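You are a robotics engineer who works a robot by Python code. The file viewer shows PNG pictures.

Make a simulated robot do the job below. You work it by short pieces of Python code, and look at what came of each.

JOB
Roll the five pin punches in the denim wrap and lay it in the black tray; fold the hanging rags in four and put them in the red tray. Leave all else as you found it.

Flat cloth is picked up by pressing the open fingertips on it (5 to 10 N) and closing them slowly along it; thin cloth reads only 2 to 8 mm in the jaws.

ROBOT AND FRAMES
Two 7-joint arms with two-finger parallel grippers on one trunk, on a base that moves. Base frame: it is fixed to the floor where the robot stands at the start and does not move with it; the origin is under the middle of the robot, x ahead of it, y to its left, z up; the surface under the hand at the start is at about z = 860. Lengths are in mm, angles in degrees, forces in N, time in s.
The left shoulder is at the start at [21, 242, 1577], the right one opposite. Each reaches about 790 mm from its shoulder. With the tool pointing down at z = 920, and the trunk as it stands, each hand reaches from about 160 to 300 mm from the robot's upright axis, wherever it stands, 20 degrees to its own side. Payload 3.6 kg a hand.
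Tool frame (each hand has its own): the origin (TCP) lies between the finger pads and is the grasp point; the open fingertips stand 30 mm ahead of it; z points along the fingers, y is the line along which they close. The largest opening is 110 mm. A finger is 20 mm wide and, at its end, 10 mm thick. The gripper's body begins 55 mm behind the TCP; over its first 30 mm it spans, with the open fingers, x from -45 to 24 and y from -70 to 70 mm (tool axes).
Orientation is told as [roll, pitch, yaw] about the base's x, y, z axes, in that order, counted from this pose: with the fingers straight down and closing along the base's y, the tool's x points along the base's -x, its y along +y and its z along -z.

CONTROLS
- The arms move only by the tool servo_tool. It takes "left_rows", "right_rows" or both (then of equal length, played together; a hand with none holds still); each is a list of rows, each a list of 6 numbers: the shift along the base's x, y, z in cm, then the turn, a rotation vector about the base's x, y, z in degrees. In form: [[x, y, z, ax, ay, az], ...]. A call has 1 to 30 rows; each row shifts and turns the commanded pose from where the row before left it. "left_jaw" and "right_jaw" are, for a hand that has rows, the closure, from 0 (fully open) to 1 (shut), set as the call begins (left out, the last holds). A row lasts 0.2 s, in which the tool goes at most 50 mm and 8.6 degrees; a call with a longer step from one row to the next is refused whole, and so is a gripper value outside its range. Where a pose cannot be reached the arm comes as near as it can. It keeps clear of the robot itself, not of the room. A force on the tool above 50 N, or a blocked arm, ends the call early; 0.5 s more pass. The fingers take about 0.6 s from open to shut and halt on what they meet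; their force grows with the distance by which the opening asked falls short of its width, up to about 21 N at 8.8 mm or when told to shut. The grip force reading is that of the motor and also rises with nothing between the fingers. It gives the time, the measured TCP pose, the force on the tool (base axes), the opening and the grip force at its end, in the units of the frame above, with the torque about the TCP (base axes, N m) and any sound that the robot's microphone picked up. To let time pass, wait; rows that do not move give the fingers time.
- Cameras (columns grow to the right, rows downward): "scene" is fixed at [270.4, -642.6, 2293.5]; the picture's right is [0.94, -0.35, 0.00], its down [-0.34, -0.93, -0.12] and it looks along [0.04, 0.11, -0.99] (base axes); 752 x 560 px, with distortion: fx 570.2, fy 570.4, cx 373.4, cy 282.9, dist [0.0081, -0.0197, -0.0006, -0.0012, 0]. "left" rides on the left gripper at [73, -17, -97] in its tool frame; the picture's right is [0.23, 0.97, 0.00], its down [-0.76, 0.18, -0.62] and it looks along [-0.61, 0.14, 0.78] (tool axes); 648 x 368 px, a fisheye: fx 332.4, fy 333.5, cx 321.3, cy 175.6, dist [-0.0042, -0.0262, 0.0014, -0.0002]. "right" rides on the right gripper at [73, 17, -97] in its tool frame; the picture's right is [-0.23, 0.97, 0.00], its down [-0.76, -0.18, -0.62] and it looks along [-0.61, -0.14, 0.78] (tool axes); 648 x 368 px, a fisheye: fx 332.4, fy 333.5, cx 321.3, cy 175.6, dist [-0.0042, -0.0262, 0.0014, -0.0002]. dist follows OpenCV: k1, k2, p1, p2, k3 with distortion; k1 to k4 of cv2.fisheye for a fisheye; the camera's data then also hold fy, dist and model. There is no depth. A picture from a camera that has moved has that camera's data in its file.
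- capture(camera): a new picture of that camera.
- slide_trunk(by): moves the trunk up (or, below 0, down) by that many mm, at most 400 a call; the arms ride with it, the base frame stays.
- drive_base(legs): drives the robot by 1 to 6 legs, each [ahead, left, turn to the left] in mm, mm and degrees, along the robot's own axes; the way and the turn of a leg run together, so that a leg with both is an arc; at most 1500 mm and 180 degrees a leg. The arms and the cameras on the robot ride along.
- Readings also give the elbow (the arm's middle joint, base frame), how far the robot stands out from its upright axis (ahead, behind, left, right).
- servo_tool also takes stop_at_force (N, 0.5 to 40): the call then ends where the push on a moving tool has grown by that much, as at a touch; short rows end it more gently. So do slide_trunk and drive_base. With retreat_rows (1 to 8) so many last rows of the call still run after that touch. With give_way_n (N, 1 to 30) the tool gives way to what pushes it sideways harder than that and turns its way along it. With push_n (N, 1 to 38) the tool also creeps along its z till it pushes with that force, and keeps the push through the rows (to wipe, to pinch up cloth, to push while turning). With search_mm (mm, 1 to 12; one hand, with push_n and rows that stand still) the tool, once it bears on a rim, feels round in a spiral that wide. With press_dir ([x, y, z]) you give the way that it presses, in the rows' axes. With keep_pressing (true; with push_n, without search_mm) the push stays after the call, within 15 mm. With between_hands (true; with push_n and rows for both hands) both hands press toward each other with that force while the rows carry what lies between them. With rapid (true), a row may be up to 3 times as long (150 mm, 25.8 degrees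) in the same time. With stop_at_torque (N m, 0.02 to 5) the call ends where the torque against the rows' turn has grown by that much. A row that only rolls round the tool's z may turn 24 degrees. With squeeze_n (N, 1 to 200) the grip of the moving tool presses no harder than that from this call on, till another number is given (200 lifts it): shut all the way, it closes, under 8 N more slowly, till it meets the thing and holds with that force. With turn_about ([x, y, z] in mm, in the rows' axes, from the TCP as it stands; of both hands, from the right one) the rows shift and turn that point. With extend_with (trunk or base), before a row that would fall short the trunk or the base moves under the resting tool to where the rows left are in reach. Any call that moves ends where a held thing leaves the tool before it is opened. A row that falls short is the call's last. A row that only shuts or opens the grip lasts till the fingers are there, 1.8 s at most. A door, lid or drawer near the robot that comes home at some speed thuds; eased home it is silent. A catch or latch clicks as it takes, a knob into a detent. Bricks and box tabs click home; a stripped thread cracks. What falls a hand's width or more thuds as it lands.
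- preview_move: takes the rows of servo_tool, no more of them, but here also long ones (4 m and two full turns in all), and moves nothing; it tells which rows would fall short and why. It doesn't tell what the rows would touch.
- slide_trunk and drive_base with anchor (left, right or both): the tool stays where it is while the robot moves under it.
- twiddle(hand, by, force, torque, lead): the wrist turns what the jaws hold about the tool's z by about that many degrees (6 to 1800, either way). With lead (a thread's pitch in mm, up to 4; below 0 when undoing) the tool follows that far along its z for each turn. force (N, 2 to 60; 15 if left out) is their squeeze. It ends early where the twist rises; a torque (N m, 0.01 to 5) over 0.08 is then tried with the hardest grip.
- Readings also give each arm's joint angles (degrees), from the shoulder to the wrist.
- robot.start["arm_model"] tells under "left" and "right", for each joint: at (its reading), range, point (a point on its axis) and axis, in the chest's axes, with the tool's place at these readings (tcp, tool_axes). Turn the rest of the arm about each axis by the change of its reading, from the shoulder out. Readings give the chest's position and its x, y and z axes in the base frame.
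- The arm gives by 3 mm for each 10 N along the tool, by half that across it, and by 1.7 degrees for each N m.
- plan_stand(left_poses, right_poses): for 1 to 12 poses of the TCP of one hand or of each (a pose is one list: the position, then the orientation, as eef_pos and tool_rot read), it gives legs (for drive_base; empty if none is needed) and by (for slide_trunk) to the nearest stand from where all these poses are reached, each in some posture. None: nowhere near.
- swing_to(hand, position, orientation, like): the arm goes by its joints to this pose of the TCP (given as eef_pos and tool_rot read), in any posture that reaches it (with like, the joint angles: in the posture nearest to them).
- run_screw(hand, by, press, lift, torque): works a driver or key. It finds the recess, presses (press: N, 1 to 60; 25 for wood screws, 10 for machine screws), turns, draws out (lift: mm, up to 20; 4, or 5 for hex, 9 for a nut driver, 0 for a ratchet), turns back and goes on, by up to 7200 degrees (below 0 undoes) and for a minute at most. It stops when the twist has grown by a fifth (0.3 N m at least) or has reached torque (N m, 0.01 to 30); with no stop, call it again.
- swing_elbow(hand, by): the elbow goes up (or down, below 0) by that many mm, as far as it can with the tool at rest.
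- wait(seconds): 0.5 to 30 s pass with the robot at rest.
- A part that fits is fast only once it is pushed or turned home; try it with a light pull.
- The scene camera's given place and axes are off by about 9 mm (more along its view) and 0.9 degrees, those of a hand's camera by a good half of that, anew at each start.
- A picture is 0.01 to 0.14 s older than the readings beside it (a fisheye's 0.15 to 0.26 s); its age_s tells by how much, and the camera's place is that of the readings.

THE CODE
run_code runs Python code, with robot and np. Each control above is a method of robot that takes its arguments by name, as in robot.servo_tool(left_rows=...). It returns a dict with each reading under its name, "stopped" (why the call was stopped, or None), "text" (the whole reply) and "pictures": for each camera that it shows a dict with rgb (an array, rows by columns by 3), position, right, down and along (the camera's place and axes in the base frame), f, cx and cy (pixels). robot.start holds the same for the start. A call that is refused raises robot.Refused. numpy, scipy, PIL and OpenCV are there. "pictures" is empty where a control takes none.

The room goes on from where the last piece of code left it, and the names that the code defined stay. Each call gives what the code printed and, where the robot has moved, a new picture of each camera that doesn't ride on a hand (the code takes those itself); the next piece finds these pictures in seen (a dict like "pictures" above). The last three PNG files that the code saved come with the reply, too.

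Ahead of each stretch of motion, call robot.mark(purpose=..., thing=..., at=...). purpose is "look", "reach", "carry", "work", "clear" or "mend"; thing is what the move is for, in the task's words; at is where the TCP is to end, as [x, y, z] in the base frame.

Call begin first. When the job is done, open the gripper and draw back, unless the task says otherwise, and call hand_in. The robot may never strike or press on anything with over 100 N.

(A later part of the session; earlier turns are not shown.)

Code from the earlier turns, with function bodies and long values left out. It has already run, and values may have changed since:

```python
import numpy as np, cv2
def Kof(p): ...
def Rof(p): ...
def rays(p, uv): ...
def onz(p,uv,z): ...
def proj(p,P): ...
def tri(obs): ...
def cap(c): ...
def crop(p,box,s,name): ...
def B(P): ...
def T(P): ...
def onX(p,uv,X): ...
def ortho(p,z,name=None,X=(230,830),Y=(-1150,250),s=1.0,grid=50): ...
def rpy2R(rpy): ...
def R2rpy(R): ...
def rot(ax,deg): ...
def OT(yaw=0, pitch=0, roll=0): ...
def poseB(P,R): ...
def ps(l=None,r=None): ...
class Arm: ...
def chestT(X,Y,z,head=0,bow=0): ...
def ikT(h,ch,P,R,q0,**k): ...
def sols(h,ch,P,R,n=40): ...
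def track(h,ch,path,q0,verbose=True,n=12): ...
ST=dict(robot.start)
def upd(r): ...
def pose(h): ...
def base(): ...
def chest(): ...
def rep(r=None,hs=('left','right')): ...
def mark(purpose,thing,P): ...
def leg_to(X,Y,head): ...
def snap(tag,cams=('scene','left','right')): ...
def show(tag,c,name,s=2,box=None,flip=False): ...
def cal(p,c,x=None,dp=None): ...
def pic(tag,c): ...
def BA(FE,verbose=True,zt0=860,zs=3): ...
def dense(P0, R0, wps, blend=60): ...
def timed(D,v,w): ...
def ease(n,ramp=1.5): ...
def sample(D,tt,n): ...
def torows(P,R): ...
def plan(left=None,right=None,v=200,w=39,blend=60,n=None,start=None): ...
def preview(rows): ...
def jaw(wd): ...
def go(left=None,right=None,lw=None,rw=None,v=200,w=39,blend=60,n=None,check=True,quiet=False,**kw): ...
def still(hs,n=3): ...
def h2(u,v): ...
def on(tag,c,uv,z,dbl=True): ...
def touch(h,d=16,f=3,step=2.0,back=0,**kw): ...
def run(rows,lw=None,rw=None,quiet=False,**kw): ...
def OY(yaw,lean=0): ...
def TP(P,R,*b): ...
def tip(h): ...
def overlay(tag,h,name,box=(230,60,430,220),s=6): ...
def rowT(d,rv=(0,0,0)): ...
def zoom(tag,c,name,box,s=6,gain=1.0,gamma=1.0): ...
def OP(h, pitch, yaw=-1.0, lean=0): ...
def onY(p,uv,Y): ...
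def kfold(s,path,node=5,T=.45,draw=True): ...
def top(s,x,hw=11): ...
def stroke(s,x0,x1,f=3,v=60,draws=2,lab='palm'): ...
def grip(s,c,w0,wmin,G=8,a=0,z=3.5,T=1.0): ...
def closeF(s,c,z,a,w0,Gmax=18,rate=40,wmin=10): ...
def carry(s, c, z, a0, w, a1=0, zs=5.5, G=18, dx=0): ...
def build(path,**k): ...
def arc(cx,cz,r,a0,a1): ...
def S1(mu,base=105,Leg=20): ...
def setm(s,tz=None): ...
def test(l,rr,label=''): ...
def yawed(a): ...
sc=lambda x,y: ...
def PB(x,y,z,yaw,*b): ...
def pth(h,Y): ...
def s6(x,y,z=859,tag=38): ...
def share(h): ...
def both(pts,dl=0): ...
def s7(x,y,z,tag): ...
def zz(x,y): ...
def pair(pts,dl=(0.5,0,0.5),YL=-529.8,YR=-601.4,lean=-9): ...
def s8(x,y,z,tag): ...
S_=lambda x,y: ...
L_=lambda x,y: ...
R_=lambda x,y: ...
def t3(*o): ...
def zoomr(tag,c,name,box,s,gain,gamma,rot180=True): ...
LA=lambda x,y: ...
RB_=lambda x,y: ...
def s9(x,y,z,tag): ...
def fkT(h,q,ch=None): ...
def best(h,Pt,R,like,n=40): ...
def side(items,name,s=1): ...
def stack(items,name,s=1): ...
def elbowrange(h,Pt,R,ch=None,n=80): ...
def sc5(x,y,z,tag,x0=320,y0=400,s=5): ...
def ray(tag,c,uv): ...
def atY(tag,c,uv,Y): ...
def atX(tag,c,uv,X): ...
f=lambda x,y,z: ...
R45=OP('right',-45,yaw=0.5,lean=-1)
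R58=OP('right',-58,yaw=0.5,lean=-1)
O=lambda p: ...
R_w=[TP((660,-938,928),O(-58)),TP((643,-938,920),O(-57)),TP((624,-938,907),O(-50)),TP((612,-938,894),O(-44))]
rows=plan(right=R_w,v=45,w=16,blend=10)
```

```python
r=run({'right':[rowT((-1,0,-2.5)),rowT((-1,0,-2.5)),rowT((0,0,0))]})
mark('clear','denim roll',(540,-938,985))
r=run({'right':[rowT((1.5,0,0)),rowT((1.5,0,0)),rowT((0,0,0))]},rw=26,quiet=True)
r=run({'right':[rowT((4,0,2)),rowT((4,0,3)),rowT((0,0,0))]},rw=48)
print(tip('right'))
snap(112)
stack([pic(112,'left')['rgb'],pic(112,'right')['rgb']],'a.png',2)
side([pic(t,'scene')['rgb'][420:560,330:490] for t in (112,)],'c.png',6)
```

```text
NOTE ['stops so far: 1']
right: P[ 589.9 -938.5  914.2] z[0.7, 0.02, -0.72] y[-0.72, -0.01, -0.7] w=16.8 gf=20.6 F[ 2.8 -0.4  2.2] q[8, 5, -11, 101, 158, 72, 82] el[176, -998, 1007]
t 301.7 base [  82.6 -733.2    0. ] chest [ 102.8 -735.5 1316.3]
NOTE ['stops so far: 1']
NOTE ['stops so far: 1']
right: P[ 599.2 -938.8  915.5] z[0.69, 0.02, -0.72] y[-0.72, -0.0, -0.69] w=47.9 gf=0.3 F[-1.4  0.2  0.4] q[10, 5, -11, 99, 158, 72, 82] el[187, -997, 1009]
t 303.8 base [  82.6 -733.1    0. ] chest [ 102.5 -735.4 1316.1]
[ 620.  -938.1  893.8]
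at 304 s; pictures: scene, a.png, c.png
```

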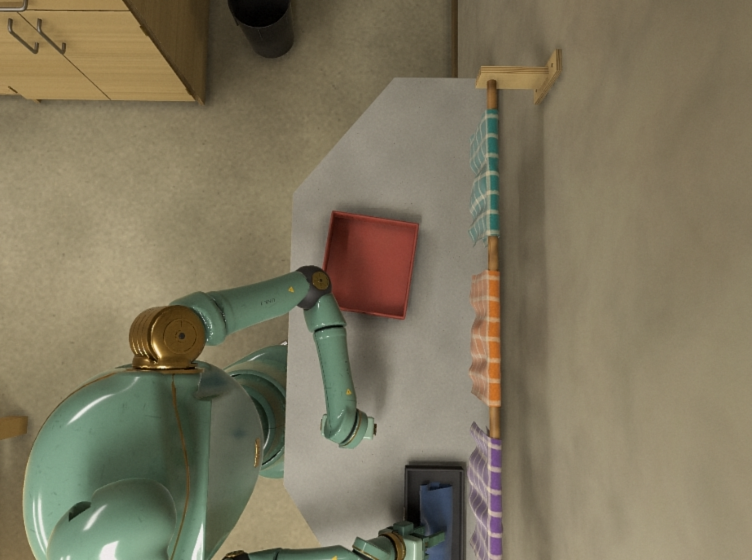

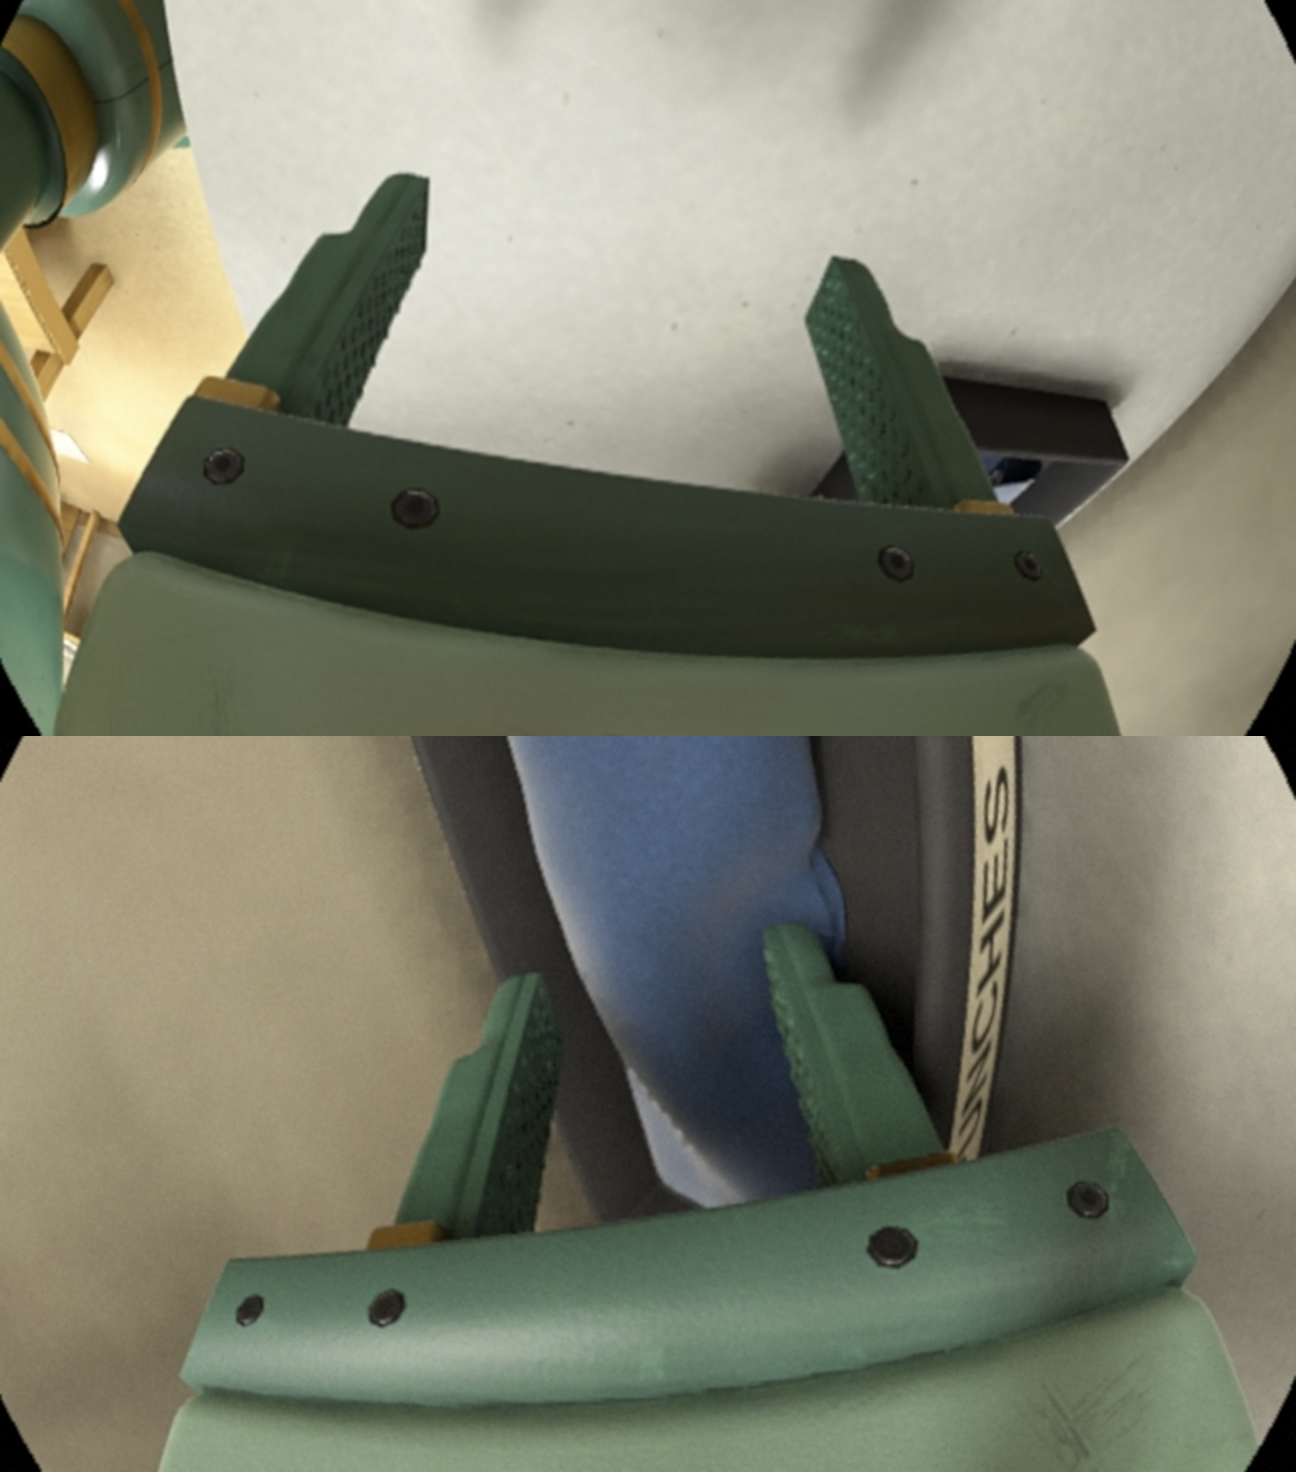

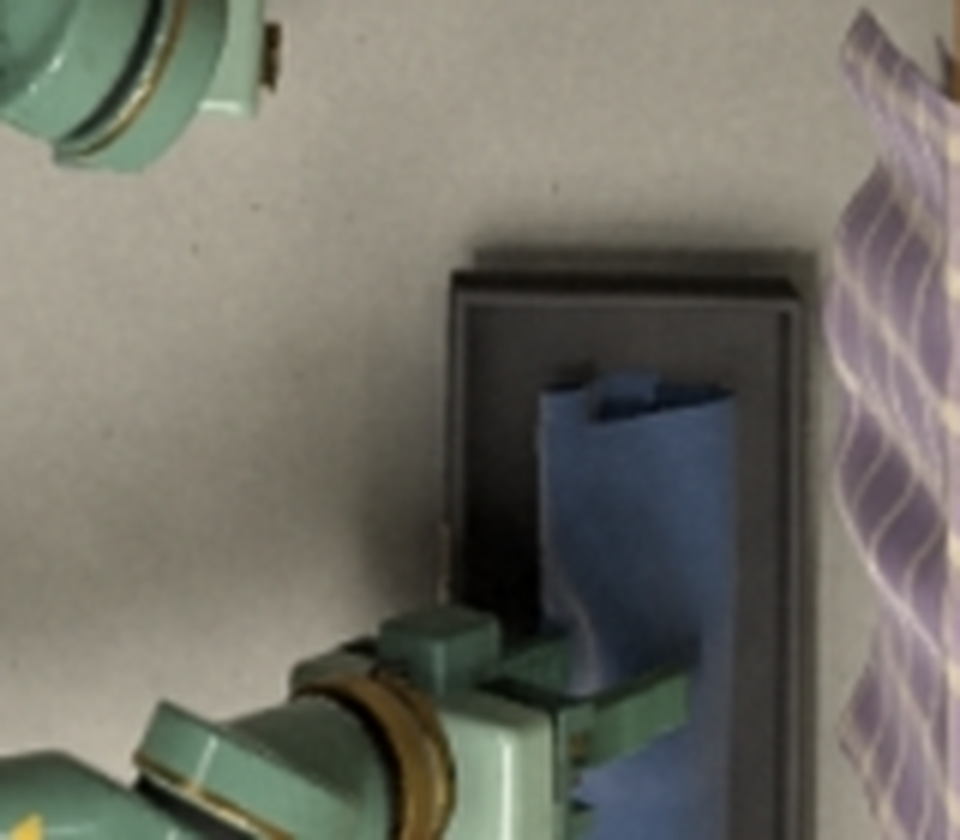

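```python
R_w=[TP((603,-938,908),O(-44)),TP((530,-930,975),O(-50))]
r=go(right=R_w,v=120,blend=12)
snap(113)
stack([pic(113,'left')['rgb'],pic(113,'right')['rgb']],'a.png',2)
side([pic(t,'scene')['rgb'][420:560,330:490] for t in (113,)],'c.png',6)
show(113,'scene','b.png',2)
```

```text
NOTE ['stops so far: 1']
right: P[ 508.5 -931.2  995.5] z[0.77, 0.03, -0.64] y[-0.64, -0.01, -0.77] w=47.9 gf=0.0 F[ 0.3  0.3 -0.1] q[-5, 7, -13, 129, 150, 82, 81] el[105, -1010, 1004]
t 305.8 base [  82.6 -733.1    0. ] chest [ 102.6 -735.5 1316.1]
at 306 s; pictures: scene, a.png, c.png, b.png
```

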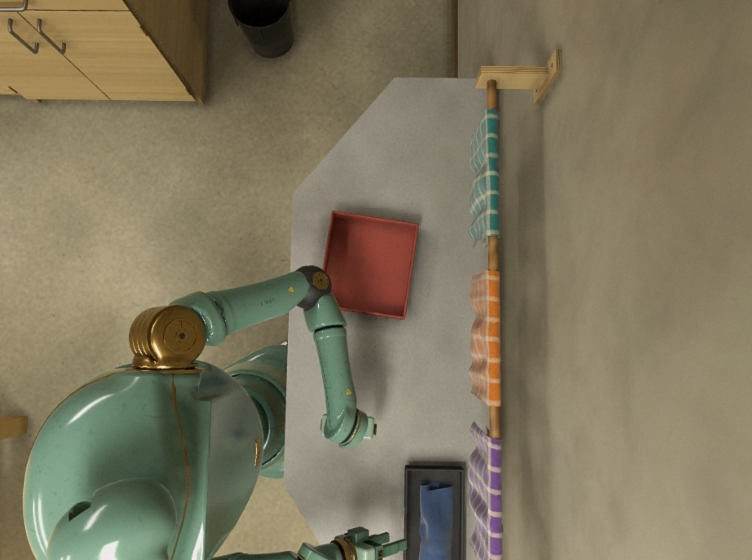

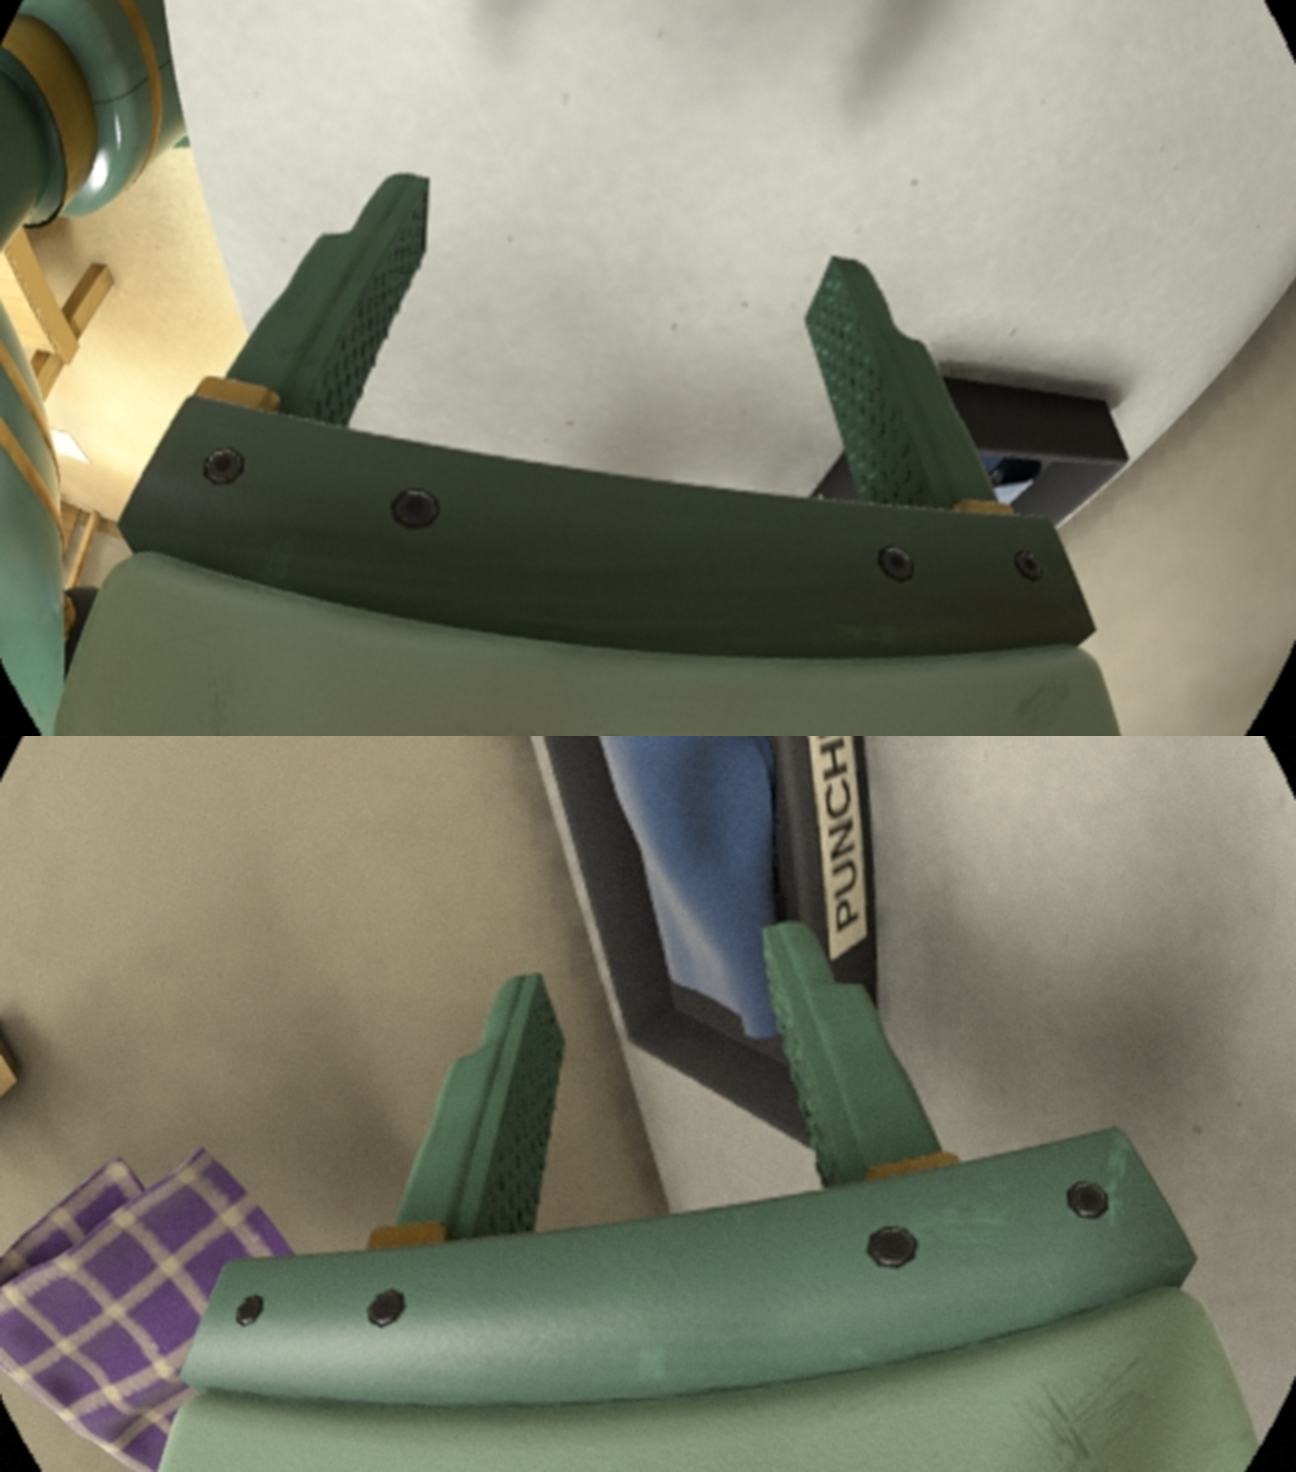

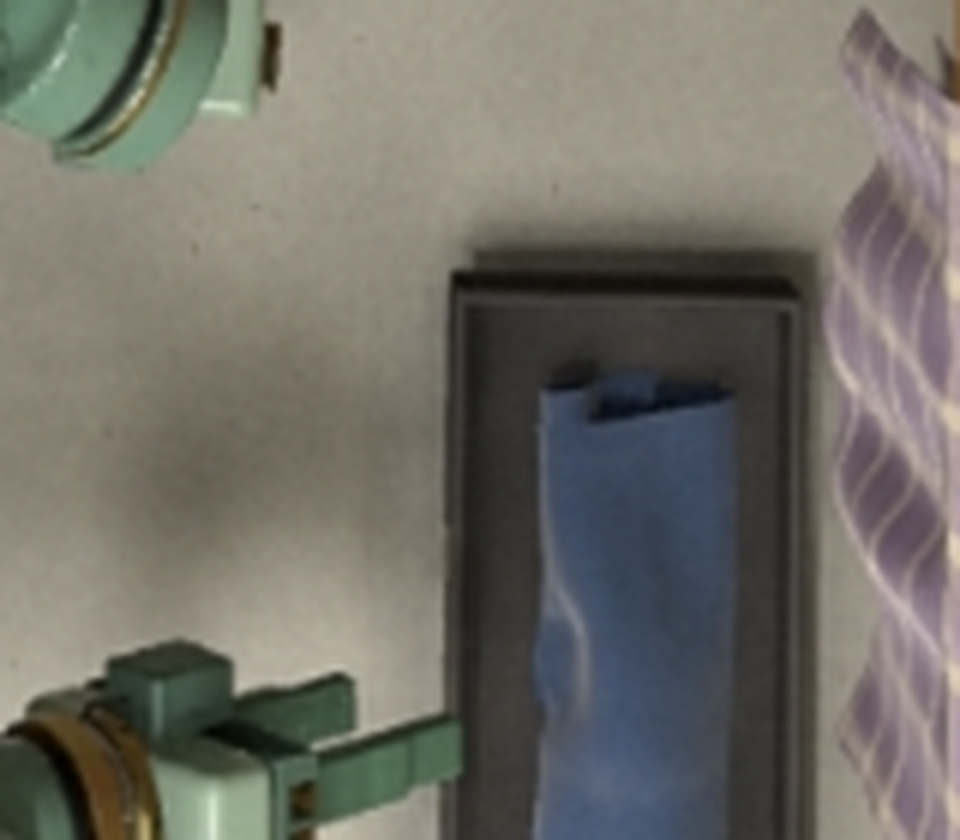

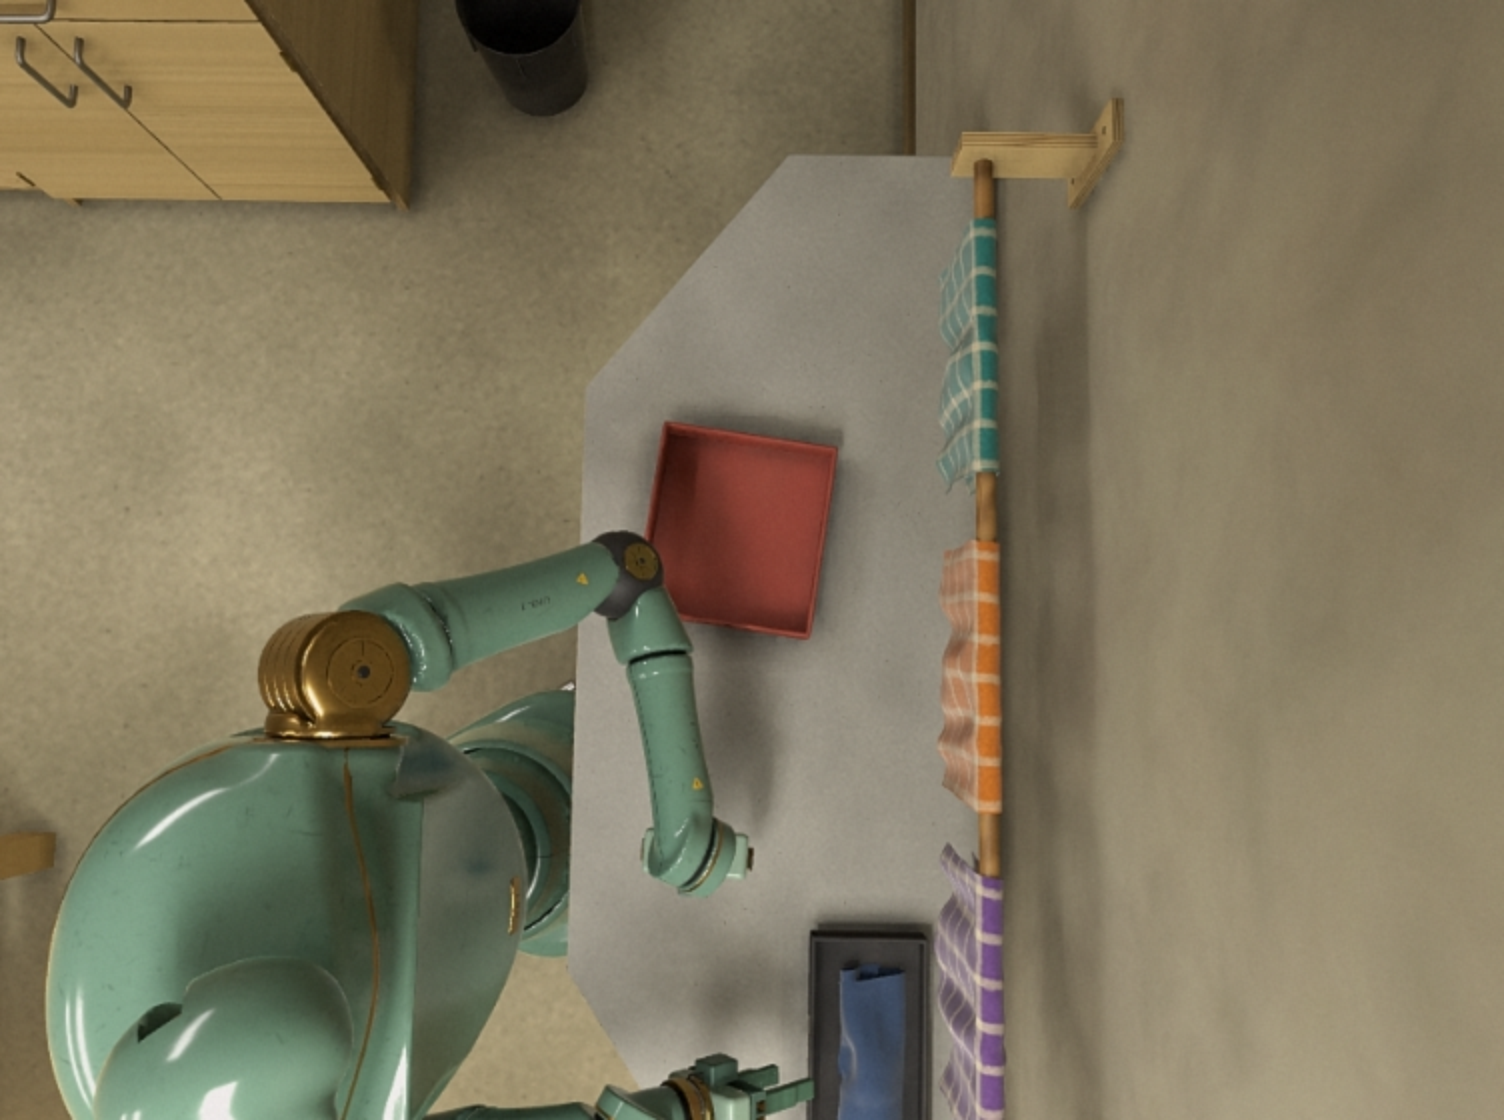

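```python
def cands(h,Pt,R,c,n=50,neg=True):
    s=sols(h,c,TP(Pt,R)[0],R,n=n)
    f=[x for x in s if (x[0][5]<0)==neg]
    f.sort(key=lambda x:x[0][2])
    return f
def showc(h,Pt,R,c,neg=True,k=4):
    f=cands(h,Pt,R,c,neg=neg)
    if not f: print(h,Pt,'none'); return
    idx=np.unique(np.linspace(0,len(f)-1,k).astype(int))
    print(h,np.round(Pt))
    for i in idx: print('    ',f[i][0].round(0),f[i][1].round(0))
c=(np.array([92.5,-735,1390.]),np.eye(3))
for h,Y in (('left',-679),('right',-868)):
    for X in (600,705):
        showc(h,(X,Y,1276),OP(h,-90,yaw=0),c,k=5)
showc('right',(705,-868,1276),OP('right',-90,yaw=0),c,neg=False,k=5)
print(ST['left_joint angles'],ST['right_joint angles'])
```

```text
left [ 600 -679 1276]
     [ 101.   14. -124.  121.   48. -130.   80.] [ 418. -440. 1434.]
     [  46.   21.  -69.  121.   -1. -104.   11.] [ 336. -407. 1188.]
     [ 24.   7. -47. 121. -19. -81. -20.] [ 256. -475. 1112.]
     [ 10. -10. -32. 121. -28. -61. -46.] [ 187. -562. 1094.]
     [  3. -21. -26. 121. -29. -50. -63.] [ 154. -617. 1105.]
left [ 705 -679 1276]
     [ 64.  21. -79. 100.   4. -90.  22.] [ 386. -407. 1264.]
     [ 45.  13. -55. 100. -10. -77.  -3.] [ 343. -444. 1184.]
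     [ 30.  -2. -34. 100. -22. -61. -30.] [ 290. -519. 1134.]
     [ 21. -21. -16. 100. -27. -44. -60.] [ 243. -612. 1132.]
     [ 21. -21. -16. 100. -27. -44. -60.] [ 243. -612. 1132.]
right [ 600 -868 1276]
     [  55.   39.  -78.  129.    6. -103.   24.] [  329. -1152.  1248.]
     [ 24.  23. -43. 129. -10. -81. -15.] [  250. -1082.  1130.]
     [ 17.  15. -35. 129. -12. -74. -27.] [  225. -1044.  1106.]
     [  4. -11. -17. 129. -11. -54. -67.] [ 162. -908. 1089.]
     [  2. -21. -12. 129.  -6. -49. -83.] [ 149. -859. 1102.]
right [ 705 -868 1276]
     [ 63.  34. -78. 107.   3. -82.  20.] [  359. -1129.  1272.]
     [ 47.  29. -57. 107.  -4. -75.   2.] [  333. -1105.  1209.]
     [ 36.  20. -41. 107.  -9. -67. -16.] [  306. -1063.  1160.]
     [ 22.  -6. -15. 107. -12. -50. -58.] [ 255. -938. 1114.]
     [ 20. -21.  -3. 107.  -6. -43. -84.] [ 237. -863. 1126.]
right [ 705 -868 1276]
     [ 107.   23. -134.  107.  149.   94. -168.] [  401. -1079.  1455.]
     [ 60.  34. -74. 107. 135.  81. 151.] [  355. -1126.  1260.]
     [ 31.  14. -34. 107. 135.  62. 121.] [  292. -1035.  1140.]
     [ 21. -11. -11. 107. 145.  47.  89.] [ 248. -910. 1116.]
     [ 20. -21.  -3. 107. 152.  43.  74.] [ 237. -863. 1126.]
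[49.5, 25.1, -74.9, 111.5, 88.6, -108.5, 20.1] [-5.1, 7.3, -13.0, 128.6, 150.0, 82.5, 81.2]
at 306 s; pictures: none, as the robot has not moved
```

```python
def trace(h,qa,qb,c,n=11):
    Pa=fkT(h,qa,c)[0]; Pb=fkT(h,qb,c)[0]; u=(Pb-Pa)/np.linalg.norm(Pb-Pa)
    for t in np.linspace(0,1,n):
        P,R,pts=fkT(h,qa+(qb-qa)*t,c); d=P-Pa; off=np.linalg.norm(d-u*np.clip(d@u,0,np.linalg.norm(Pb-Pa)))
        print(round(t,2),'tip',(P+30*R[:,2]).round(0),'z',R[:,2].round(2),'wrist',pts[5].round(0),'elbow',pts[3].round(0),'off',round(off))
qa=np.array(ST['right_joint angles'])
for tgt in [(570,-880,1276),(560,-900,1200)]:
    f=cands('right',tgt,OP('right',-90,yaw=0),c)
    qb=min(f,key=lambda x:abs(x[0][2]+45))[0]; print(qb)
    trace('right',qa,qb,c)
```

```text
[ 21.1  27.5 -44.  135.8  -9.4 -84.6 -12.1]
0.0 tip [ 540. -930. 1075.] z [ 0.8  0.  -0.6] wrist [ 362. -935. 1206.] elbow [  113. -1010.  1079.] off 0
0.1 tip [ 576. -962. 1166.] z [ 1.  -0.2 -0.2] wrist [ 365. -927. 1217.] elbow [  127. -1019.  1080.] off 52
0.2 tip [ 580. -956. 1267.] z [ 1.  -0.2  0.2] wrist [ 366. -919. 1227.] elbow [  141. -1028.  1083.] off 66
0.3 tip [ 556. -913. 1349.] z [ 0.9 -0.   0.5] wrist [ 366. -912. 1237.] elbow [  154. -1038.  1086.] off 67
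0.4 tip [ 520. -846. 1391.] z [0.7 0.3 0.7] wrist [ 366. -905. 1245.] elbow [  167. -1047.  1090.] off 107
0.5 tip [ 489. -778. 1387.] z [0.6 0.6 0.6] wrist [ 364. -899. 1253.] elbow [  180. -1057.  1095.] off 144
0.6 tip [ 479. -730. 1348.] z [0.5 0.8 0.4] wrist [ 362. -894. 1259.] elbow [  192. -1066.  1101.] off 161
0.7 tip [ 493. -717. 1296.] z [0.6 0.8 0.1] wrist [ 360. -889. 1265.] elbow [  203. -1075.  1107.] off 155
0.8 tip [ 525. -744. 1257.] z [ 0.8  0.6 -0.1] wrist [ 357. -885. 1269.] elbow [  215. -1084.  1115.] off 124
0.9 tip [ 557. -804. 1248.] z [ 0.9  0.4 -0.1] wrist [ 353. -882. 1273.] elbow [  225. -1094.  1122.] off 71
1.0 tip [ 570. -880. 1276.] z [ 1. -0. -0.] wrist [ 350. -880. 1276.] elbow [  235. -1103.  1131.] off 0
[  8.1  31.4 -42.2 130.2 -26.7 -68.8  -6.1]
0.0 tip [ 540. -930. 1075.] z [ 0.8  0.  -0.6] wrist [ 362. -935. 1206.] elbow [  113. -1010.  1079.] off 0
0.1 tip [ 570. -971. 1149.] z [ 0.9 -0.2 -0.3] wrist [ 362. -929. 1209.] elbow [  120. -1021.  1080.] off 55
0.2 tip [ 575. -973. 1236.] z [ 1.  -0.2  0.1] wrist [ 362. -923. 1211.] elbow [  127. -1033.  1082.] off 75
0.3 tip [ 558. -935. 1308.] z [ 0.9 -0.1  0.4] wrist [ 361. -918. 1212.] elbow [  133. -1044.  1085.] off 100
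0.4 tip [ 531. -872. 1343.] z [0.8 0.2 0.6] wrist [ 359. -913. 1212.] elbow [  140. -1056.  1088.] off 129
0.5 tip [ 507. -806. 1335.] z [0.7 0.5 0.6] wrist [ 357. -909. 1212.] elbow [  146. -1067.  1092.] off 150
0.6 tip [ 497. -759. 1292.] z [0.7 0.7 0.4] wrist [ 354. -905. 1211.] elbow [  152. -1078.  1097.] off 155
0.7 tip [ 505. -748. 1235.] z [0.7 0.7 0.1] wrist [ 351. -903. 1209.] elbow [  158. -1089.  1102.] off 142
0.8 tip [ 528. -776. 1189.] z [ 0.8  0.6 -0.1] wrist [ 347. -901. 1207.] elbow [  163. -1100.  1107.] off 111
0.9 tip [ 551. -832. 1175.] z [ 0.9  0.3 -0.1] wrist [ 344. -900. 1204.] elbow [  168. -1111.  1113.] off 62
1.0 tip [ 560. -900. 1200.] z [ 1.  0. -0.] wrist [ 340. -900. 1200.] elbow [  173. -1122.  1120.] off 0
at 306 s; pictures: none, as the robot has not moved
```

```python
HL=OP('left',-90,yaw=0); HR=OP('right',-90,yaw=0)
mark('reach','purple rag',(560,-630,1276))
L=[TP((470,-660,1040),OP('left',-30,yaw=0,lean=-4)),TP((590,-625,1276),HL)]
rows=plan(left=L,v=230,w=40,blend=80)
print(len(rows['left']),preview(rows))
r=run(rows,lw=70)
c=chest()
f=cands('right',(592,-872,1276),HR,c)
qb=min(f,key=lambda x:abs(x[0][2]+50))[0]; print(qb)
trace('right',np.array(ST['right_joint angles']),qb,c)
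print(fkT('left',np.array(ST['left_joint angles']))[2])
print(poseB(*TP((592,-872,1276),HR)[:2]))
snap(114)
stack([pic(114,'left')['rgb']],'a.png',2)
```

```text
13 every row is in reach
NOTE ['stops so far: 1']
left: P[ 560.4 -624.5 1276.5] z[1.0, -0.0, -0.0] y[0.0, 0.0, 1.0] w=70.0 gf=0.0 F[-2.5 -2.   0.7] q[80, 36, -86, 135, 32, -123, 38] el[387, -336, 1257]
t 308.8 base [  82.6 -733.1    0. ] chest [ 103.1 -735.3 1315.5]
[  44.7   28.9  -49.   137.4   11.7 -104.    -3.8]
0.0 tip [ 531. -930.  976.] z [ 0.8  0.  -0.6] wrist [ 362. -936. 1117.] elbow [  106. -1010.  1004.] off 0
0.1 tip [ 584. -952. 1087.] z [ 1.  -0.1 -0.2] wrist [ 371. -926. 1138.] elbow [  132. -1020.  1005.] off 47
0.2 tip [ 592. -935. 1207.] z [ 1.  -0.1  0.2] wrist [ 378. -916. 1159.] elbow [  159. -1030.  1008.] off 46
0.3 tip [ 562. -882. 1303.] z [0.8 0.1 0.6] wrist [ 382. -907. 1179.] elbow [  184. -1040.  1014.] off 30
0.4 tip [ 514. -809. 1351.] z [0.6 0.4 0.7] wrist [ 384. -899. 1197.] elbow [  209. -1050.  1022.] off 99
0.5 tip [ 473. -739. 1345.] z [0.4 0.7 0.6] wrist [ 385. -892. 1214.] elbow [  233. -1059.  1033.] off 159
0.6 tip [ 461. -693. 1302.] z [0.3 0.9 0.3] wrist [ 384. -886. 1229.] elbow [  255. -1069.  1046.] off 189
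0.7 tip [ 484. -686. 1251.] z [0.5 0.9 0. ] wrist [ 382. -881. 1243.] elbow [  275. -1079.  1061.] off 186
0.8 tip [ 529. -720. 1220.] z [ 0.7  0.7 -0.2] wrist [ 379. -877. 1255.] elbow [  294. -1089.  1077.] off 146
0.9 tip [ 574. -788. 1229.] z [ 0.9  0.4 -0.2] wrist [ 375. -874. 1266.] elbow [  311. -1098.  1095.] off 80
1.0 tip [ 592. -872. 1276.] z [ 1. -0.  0.] wrist [ 372. -872. 1276.] elbow [  325. -1108.  1115.] off 0
[[ 122.7 -561.3 1314.5]
 [ 122.7 -493.2 1314.5]
 [ 197.  -438.9 1297.6]
 [ 387.4 -335.9 1256.6]
 [ 401.3 -431.4 1259.7]
 [ 370.3 -624.1 1276.9]
 [ 425.3 -624.2 1276.8]]
[212.17534768792555, -1015.4849195500186, 1276.0, -90.0, -1.2722218725854067e-14, 69.00000000000001]
at 309 s; pictures: scene, a.png
```

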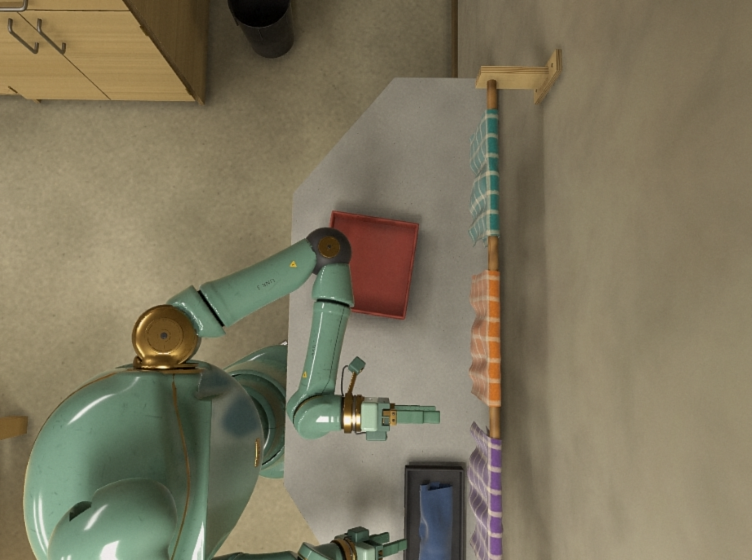

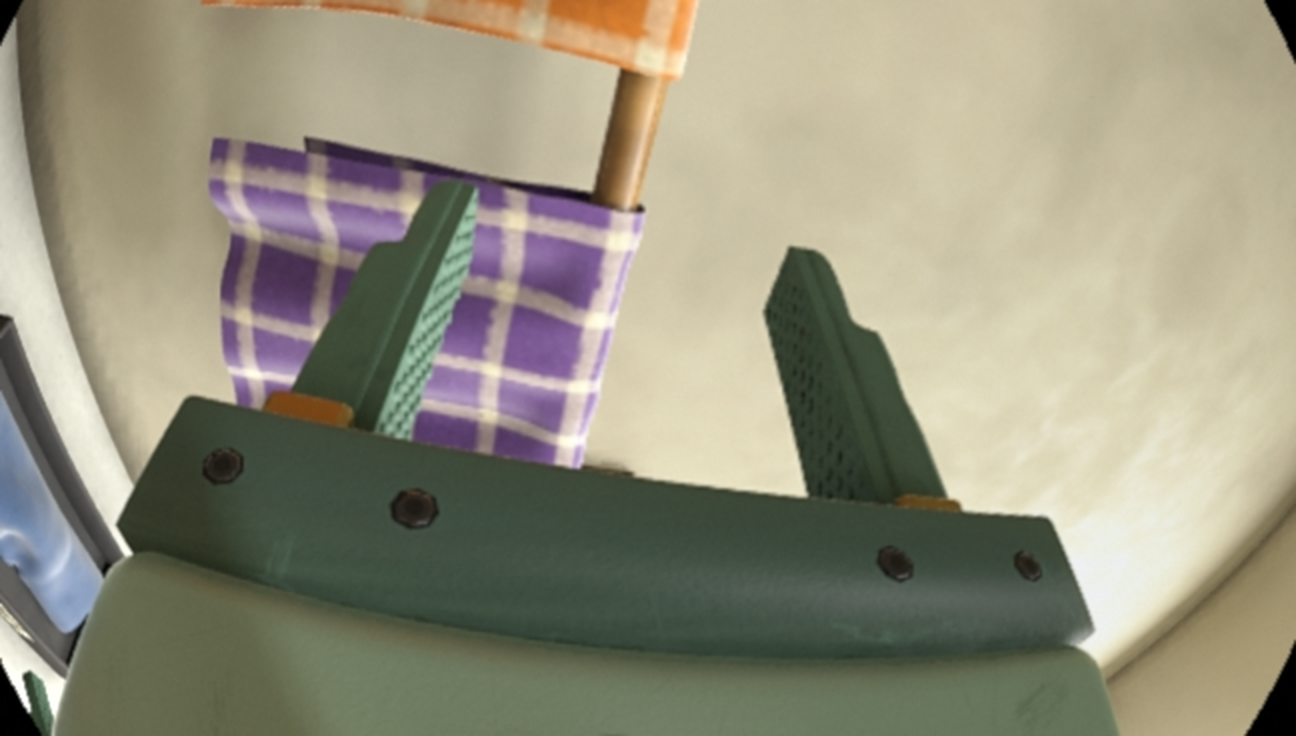

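```python
def gap(h,qa,qb,c):
    # clearance of the swinging gripper from the other hand's gripper and wrist
    o='left' if h=='right' else 'right'
    Po,Ro,po=fkT(o,np.array(ST[o+'_joint angles']),c)
    S=[Po+Ro@np.array([x,y,z]) for x in (-45,24) for y in (-70,0,70) for z in (-55,-85,-130)]+[Po+Ro@np.array([x,y,z]) for x in(-10,10) for y in (-45,45) for z in (30,0,-30)]+[po[5]+np.array([0,s*45,0]) for s in (-1,1)]
    S=np.array(S); m=1e9; mx=0
    for t in np.linspace(0,1,41):
        P,R,p=fkT(h,qa+(qb-qa)*t,c)
        Q=np.array([P+R@np.array(v) for v in [(0,-35,30),(0,35,30),(-45,-70,-55),(-45,70,-55),(24,70,-55),(24,-70,-55),(95,17,-97)]])
        m=min(m,np.linalg.norm(Q[:,None]-S[None],axis=2).min()); mx=max(mx,Q[:,0].max())
    return round(m),round(mx)
qa=np.array(ST['right_joint angles'])
for tgt in [(600,-935,1270),(600,-960,1270)]:
    f=cands('right',tgt,HR,c)
    for q3 in (-30,-45):
        qb=min(f,key=lambda x:abs(x[0][2]-q3))[0]; print(tgt,qb,gap('right',qa,qb,c))
tgt=(600,-945,1270)
f=cands('right',tgt,HR,c); qb=min(f,key=lambda x:abs(x[0][2]+38))[0]; print(qb,gap('right',qa,qb,c)); trace('right',qa,qb,c)
```

```text
(600, -935, 1270) [ 32.6  34.4 -32.2 139.3  12.1 -88.4 -16.1] (69, 601)
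(600, -935, 1270) [ 40.4  42.5 -41.8 139.3  13.7 -91.7  -3.9] (54, 602)
(600, -960, 1270) [ 32.4  42.3 -31.2 139.9  14.2 -85.  -12. ] (86, 601)
(600, -960, 1270) [ 40.8  50.1 -41.9 139.9  14.7 -87.5  -0.3] (70, 602)
[ 40.8  45.7 -42.1 139.6  14.3 -90.2  -2.2] (60, 602)
0.0 tip [ 531. -930.  976.] z [ 0.8  0.  -0.6] wrist [ 362. -936. 1117.] elbow [  106. -1010.  1004.] off 0
0.1 tip [ 581. -964. 1081.] z [ 1.  -0.1 -0.2] wrist [ 370. -933. 1137.] elbow [  131. -1029.  1006.] off 33
0.2 tip [ 592. -957. 1196.] z [ 1.  -0.1  0.2] wrist [ 377. -931. 1156.] elbow [  155. -1048.  1011.] off 16
0.3 tip [ 567. -914. 1290.] z [0.8 0.1 0.5] wrist [ 381. -930. 1174.] elbow [  178. -1067.  1020.] off 40
0.4 tip [ 527. -849. 1338.] z [0.7 0.4 0.7] wrist [ 384. -930. 1190.] elbow [  200. -1086.  1031.] off 116
0.5 tip [ 492. -786. 1335.] z [0.5 0.7 0.6] wrist [ 386. -930. 1206.] elbow [  220. -1104.  1045.] off 174
0.6 tip [ 482. -747. 1295.] z [0.4 0.8 0.3] wrist [ 386. -931. 1221.] elbow [  237. -1122.  1062.] off 200
0.7 tip [ 502. -746. 1246.] z [0.5 0.8 0.1] wrist [ 386. -933. 1234.] elbow [  253. -1139.  1080.] off 187
0.8 tip [ 543. -787. 1215.] z [ 0.7  0.7 -0.1] wrist [ 384. -936. 1247.] elbow [  265. -1155.  1100.] off 140
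0.9 tip [ 583. -859. 1222.] z [ 0.9  0.4 -0.2] wrist [ 382. -940. 1259.] elbow [  275. -1171.  1122.] off 73
1.0 tip [ 600. -945. 1270.] z [ 1. -0.  0.] wrist [ 380. -945. 1270.] elbow [  281. -1186.  1144.] off 0
at 309 s; pictures: none, as the robot has not moved
```

```python
tgt=(598,-935,1255)
f=cands('right',tgt,HR,c); qb=min(f,key=lambda x:abs(x[0][2]+31))[0]; print(qb,gap('right',qa,qb,c))
pb=poseB(*TP(tgt,HR)[:2])
mark('reach','purple rag',TP(tgt,HR)[0])
try:
    r=robot.swing_to(hand='right',position=[float(x) for x in pb[:3]],orientation=[float(x) for x in pb[3:]],like=[float(x) for x in qb]); upd(r); rep(r); print(r['stopped'])
except robot.Refused as e: print('refused',e)
snap(115)
stack([pic(115,'left')['rgb'],pic(115,'right')['rgb']],'a.png',2)
```

```text
[ 26.9  30.9 -29.  139.1   7.9 -83.9 -21.4] (79, 599)
left: P[ 560.6 -624.9 1276.1] z[1.0, -0.0, -0.0] y[0.0, 0.0, 1.0] w=70.0 gf=0.0 F[-2.9 -2.2  0.6] q[80, 36, -86, 135, 32, -123, 38] el[387, -336, 1257]
right: P[ 568.4 -935.2 1254.8] z[1.0, -0.0, -0.0] y[-0.0, 0.0, -1.0] w=47.9 gf=0.0 F[ 0.4  0.6 -0.6] q[70, 55, -80, 139, 16, -99, 26] el[312, -1216, 1242]
t 312.8 base [  82.6 -733.1    0. ] chest [ 103.1 -735.6 1316.6]
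None
at 313 s; pictures: scene, a.png
```

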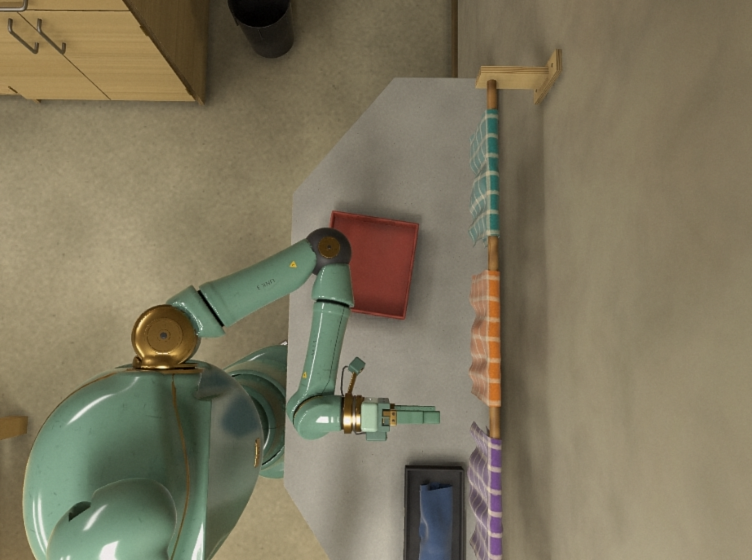

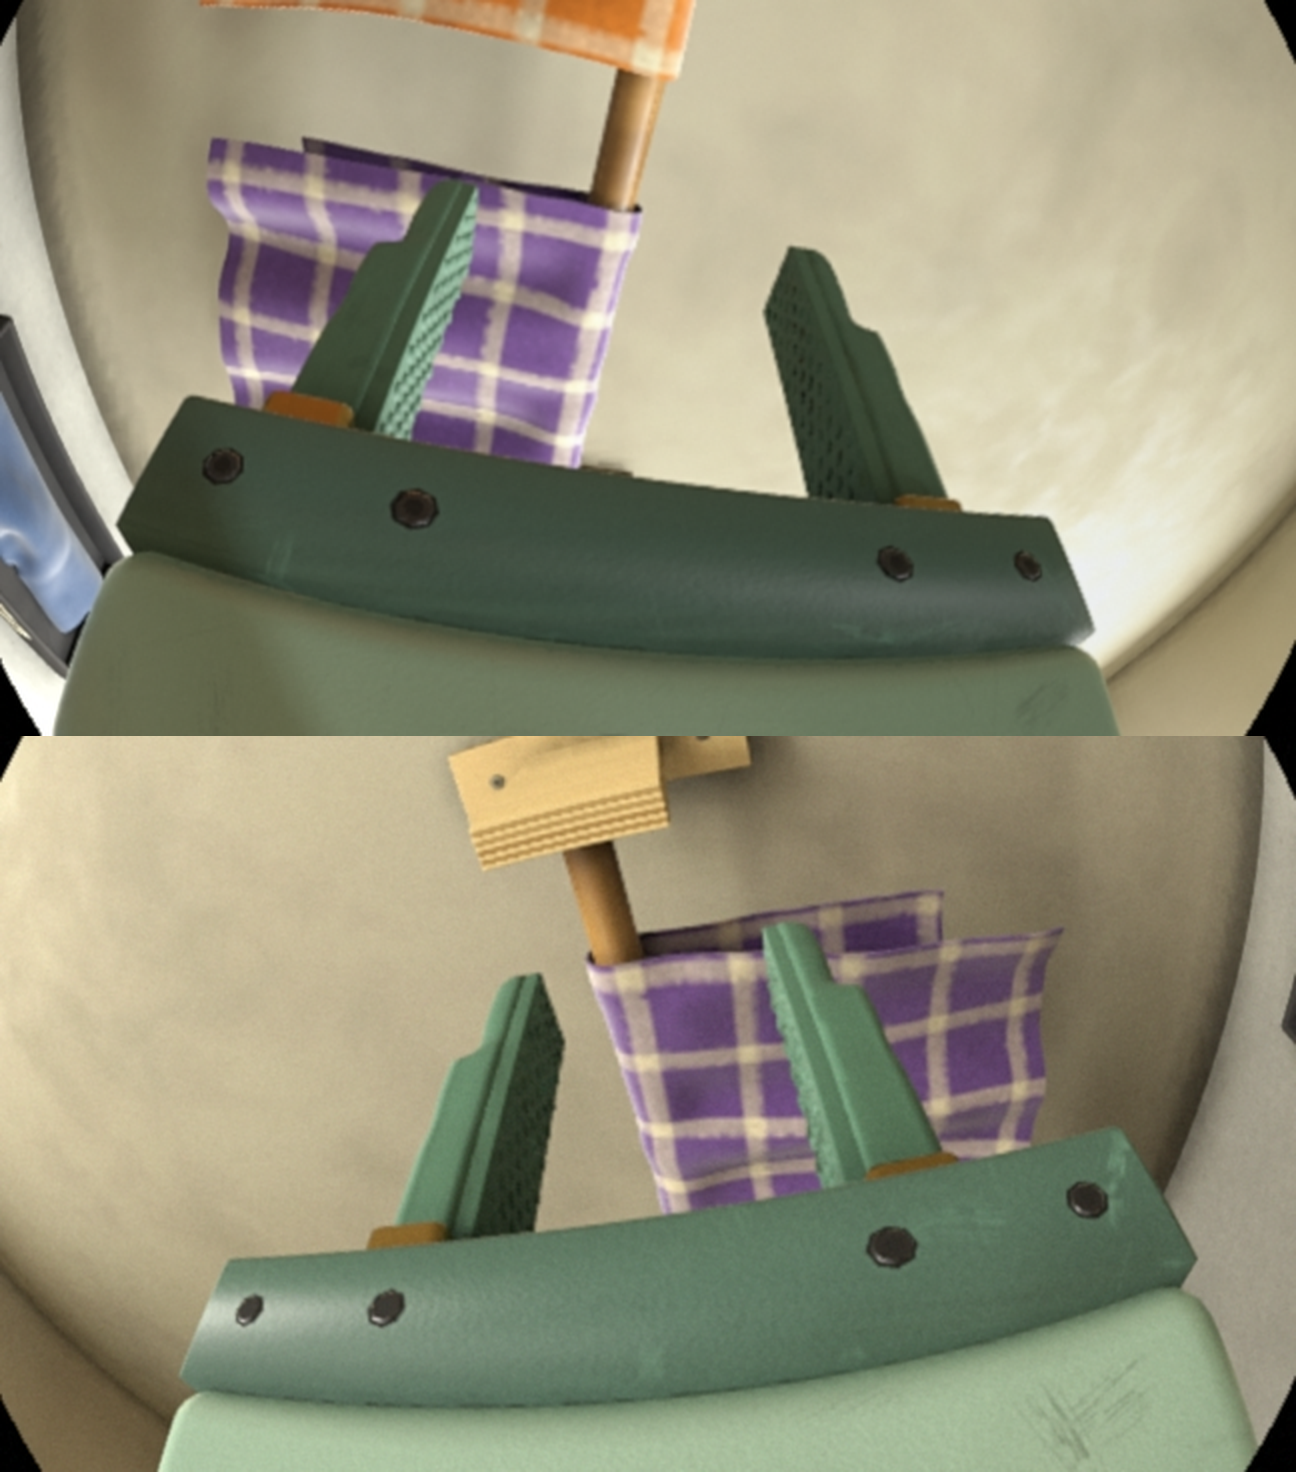

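```python
zoom(115,'left','a.png',(90,0,370,240),5,1,1)
zoom(115,'right','b.png',(270,30,550,245),5,1,1)
zoom(115,'scene','c.png',(455,385,515,560),8,1,1)
```

```text
at 313 s; pictures: a.png, b.png, c.png
```

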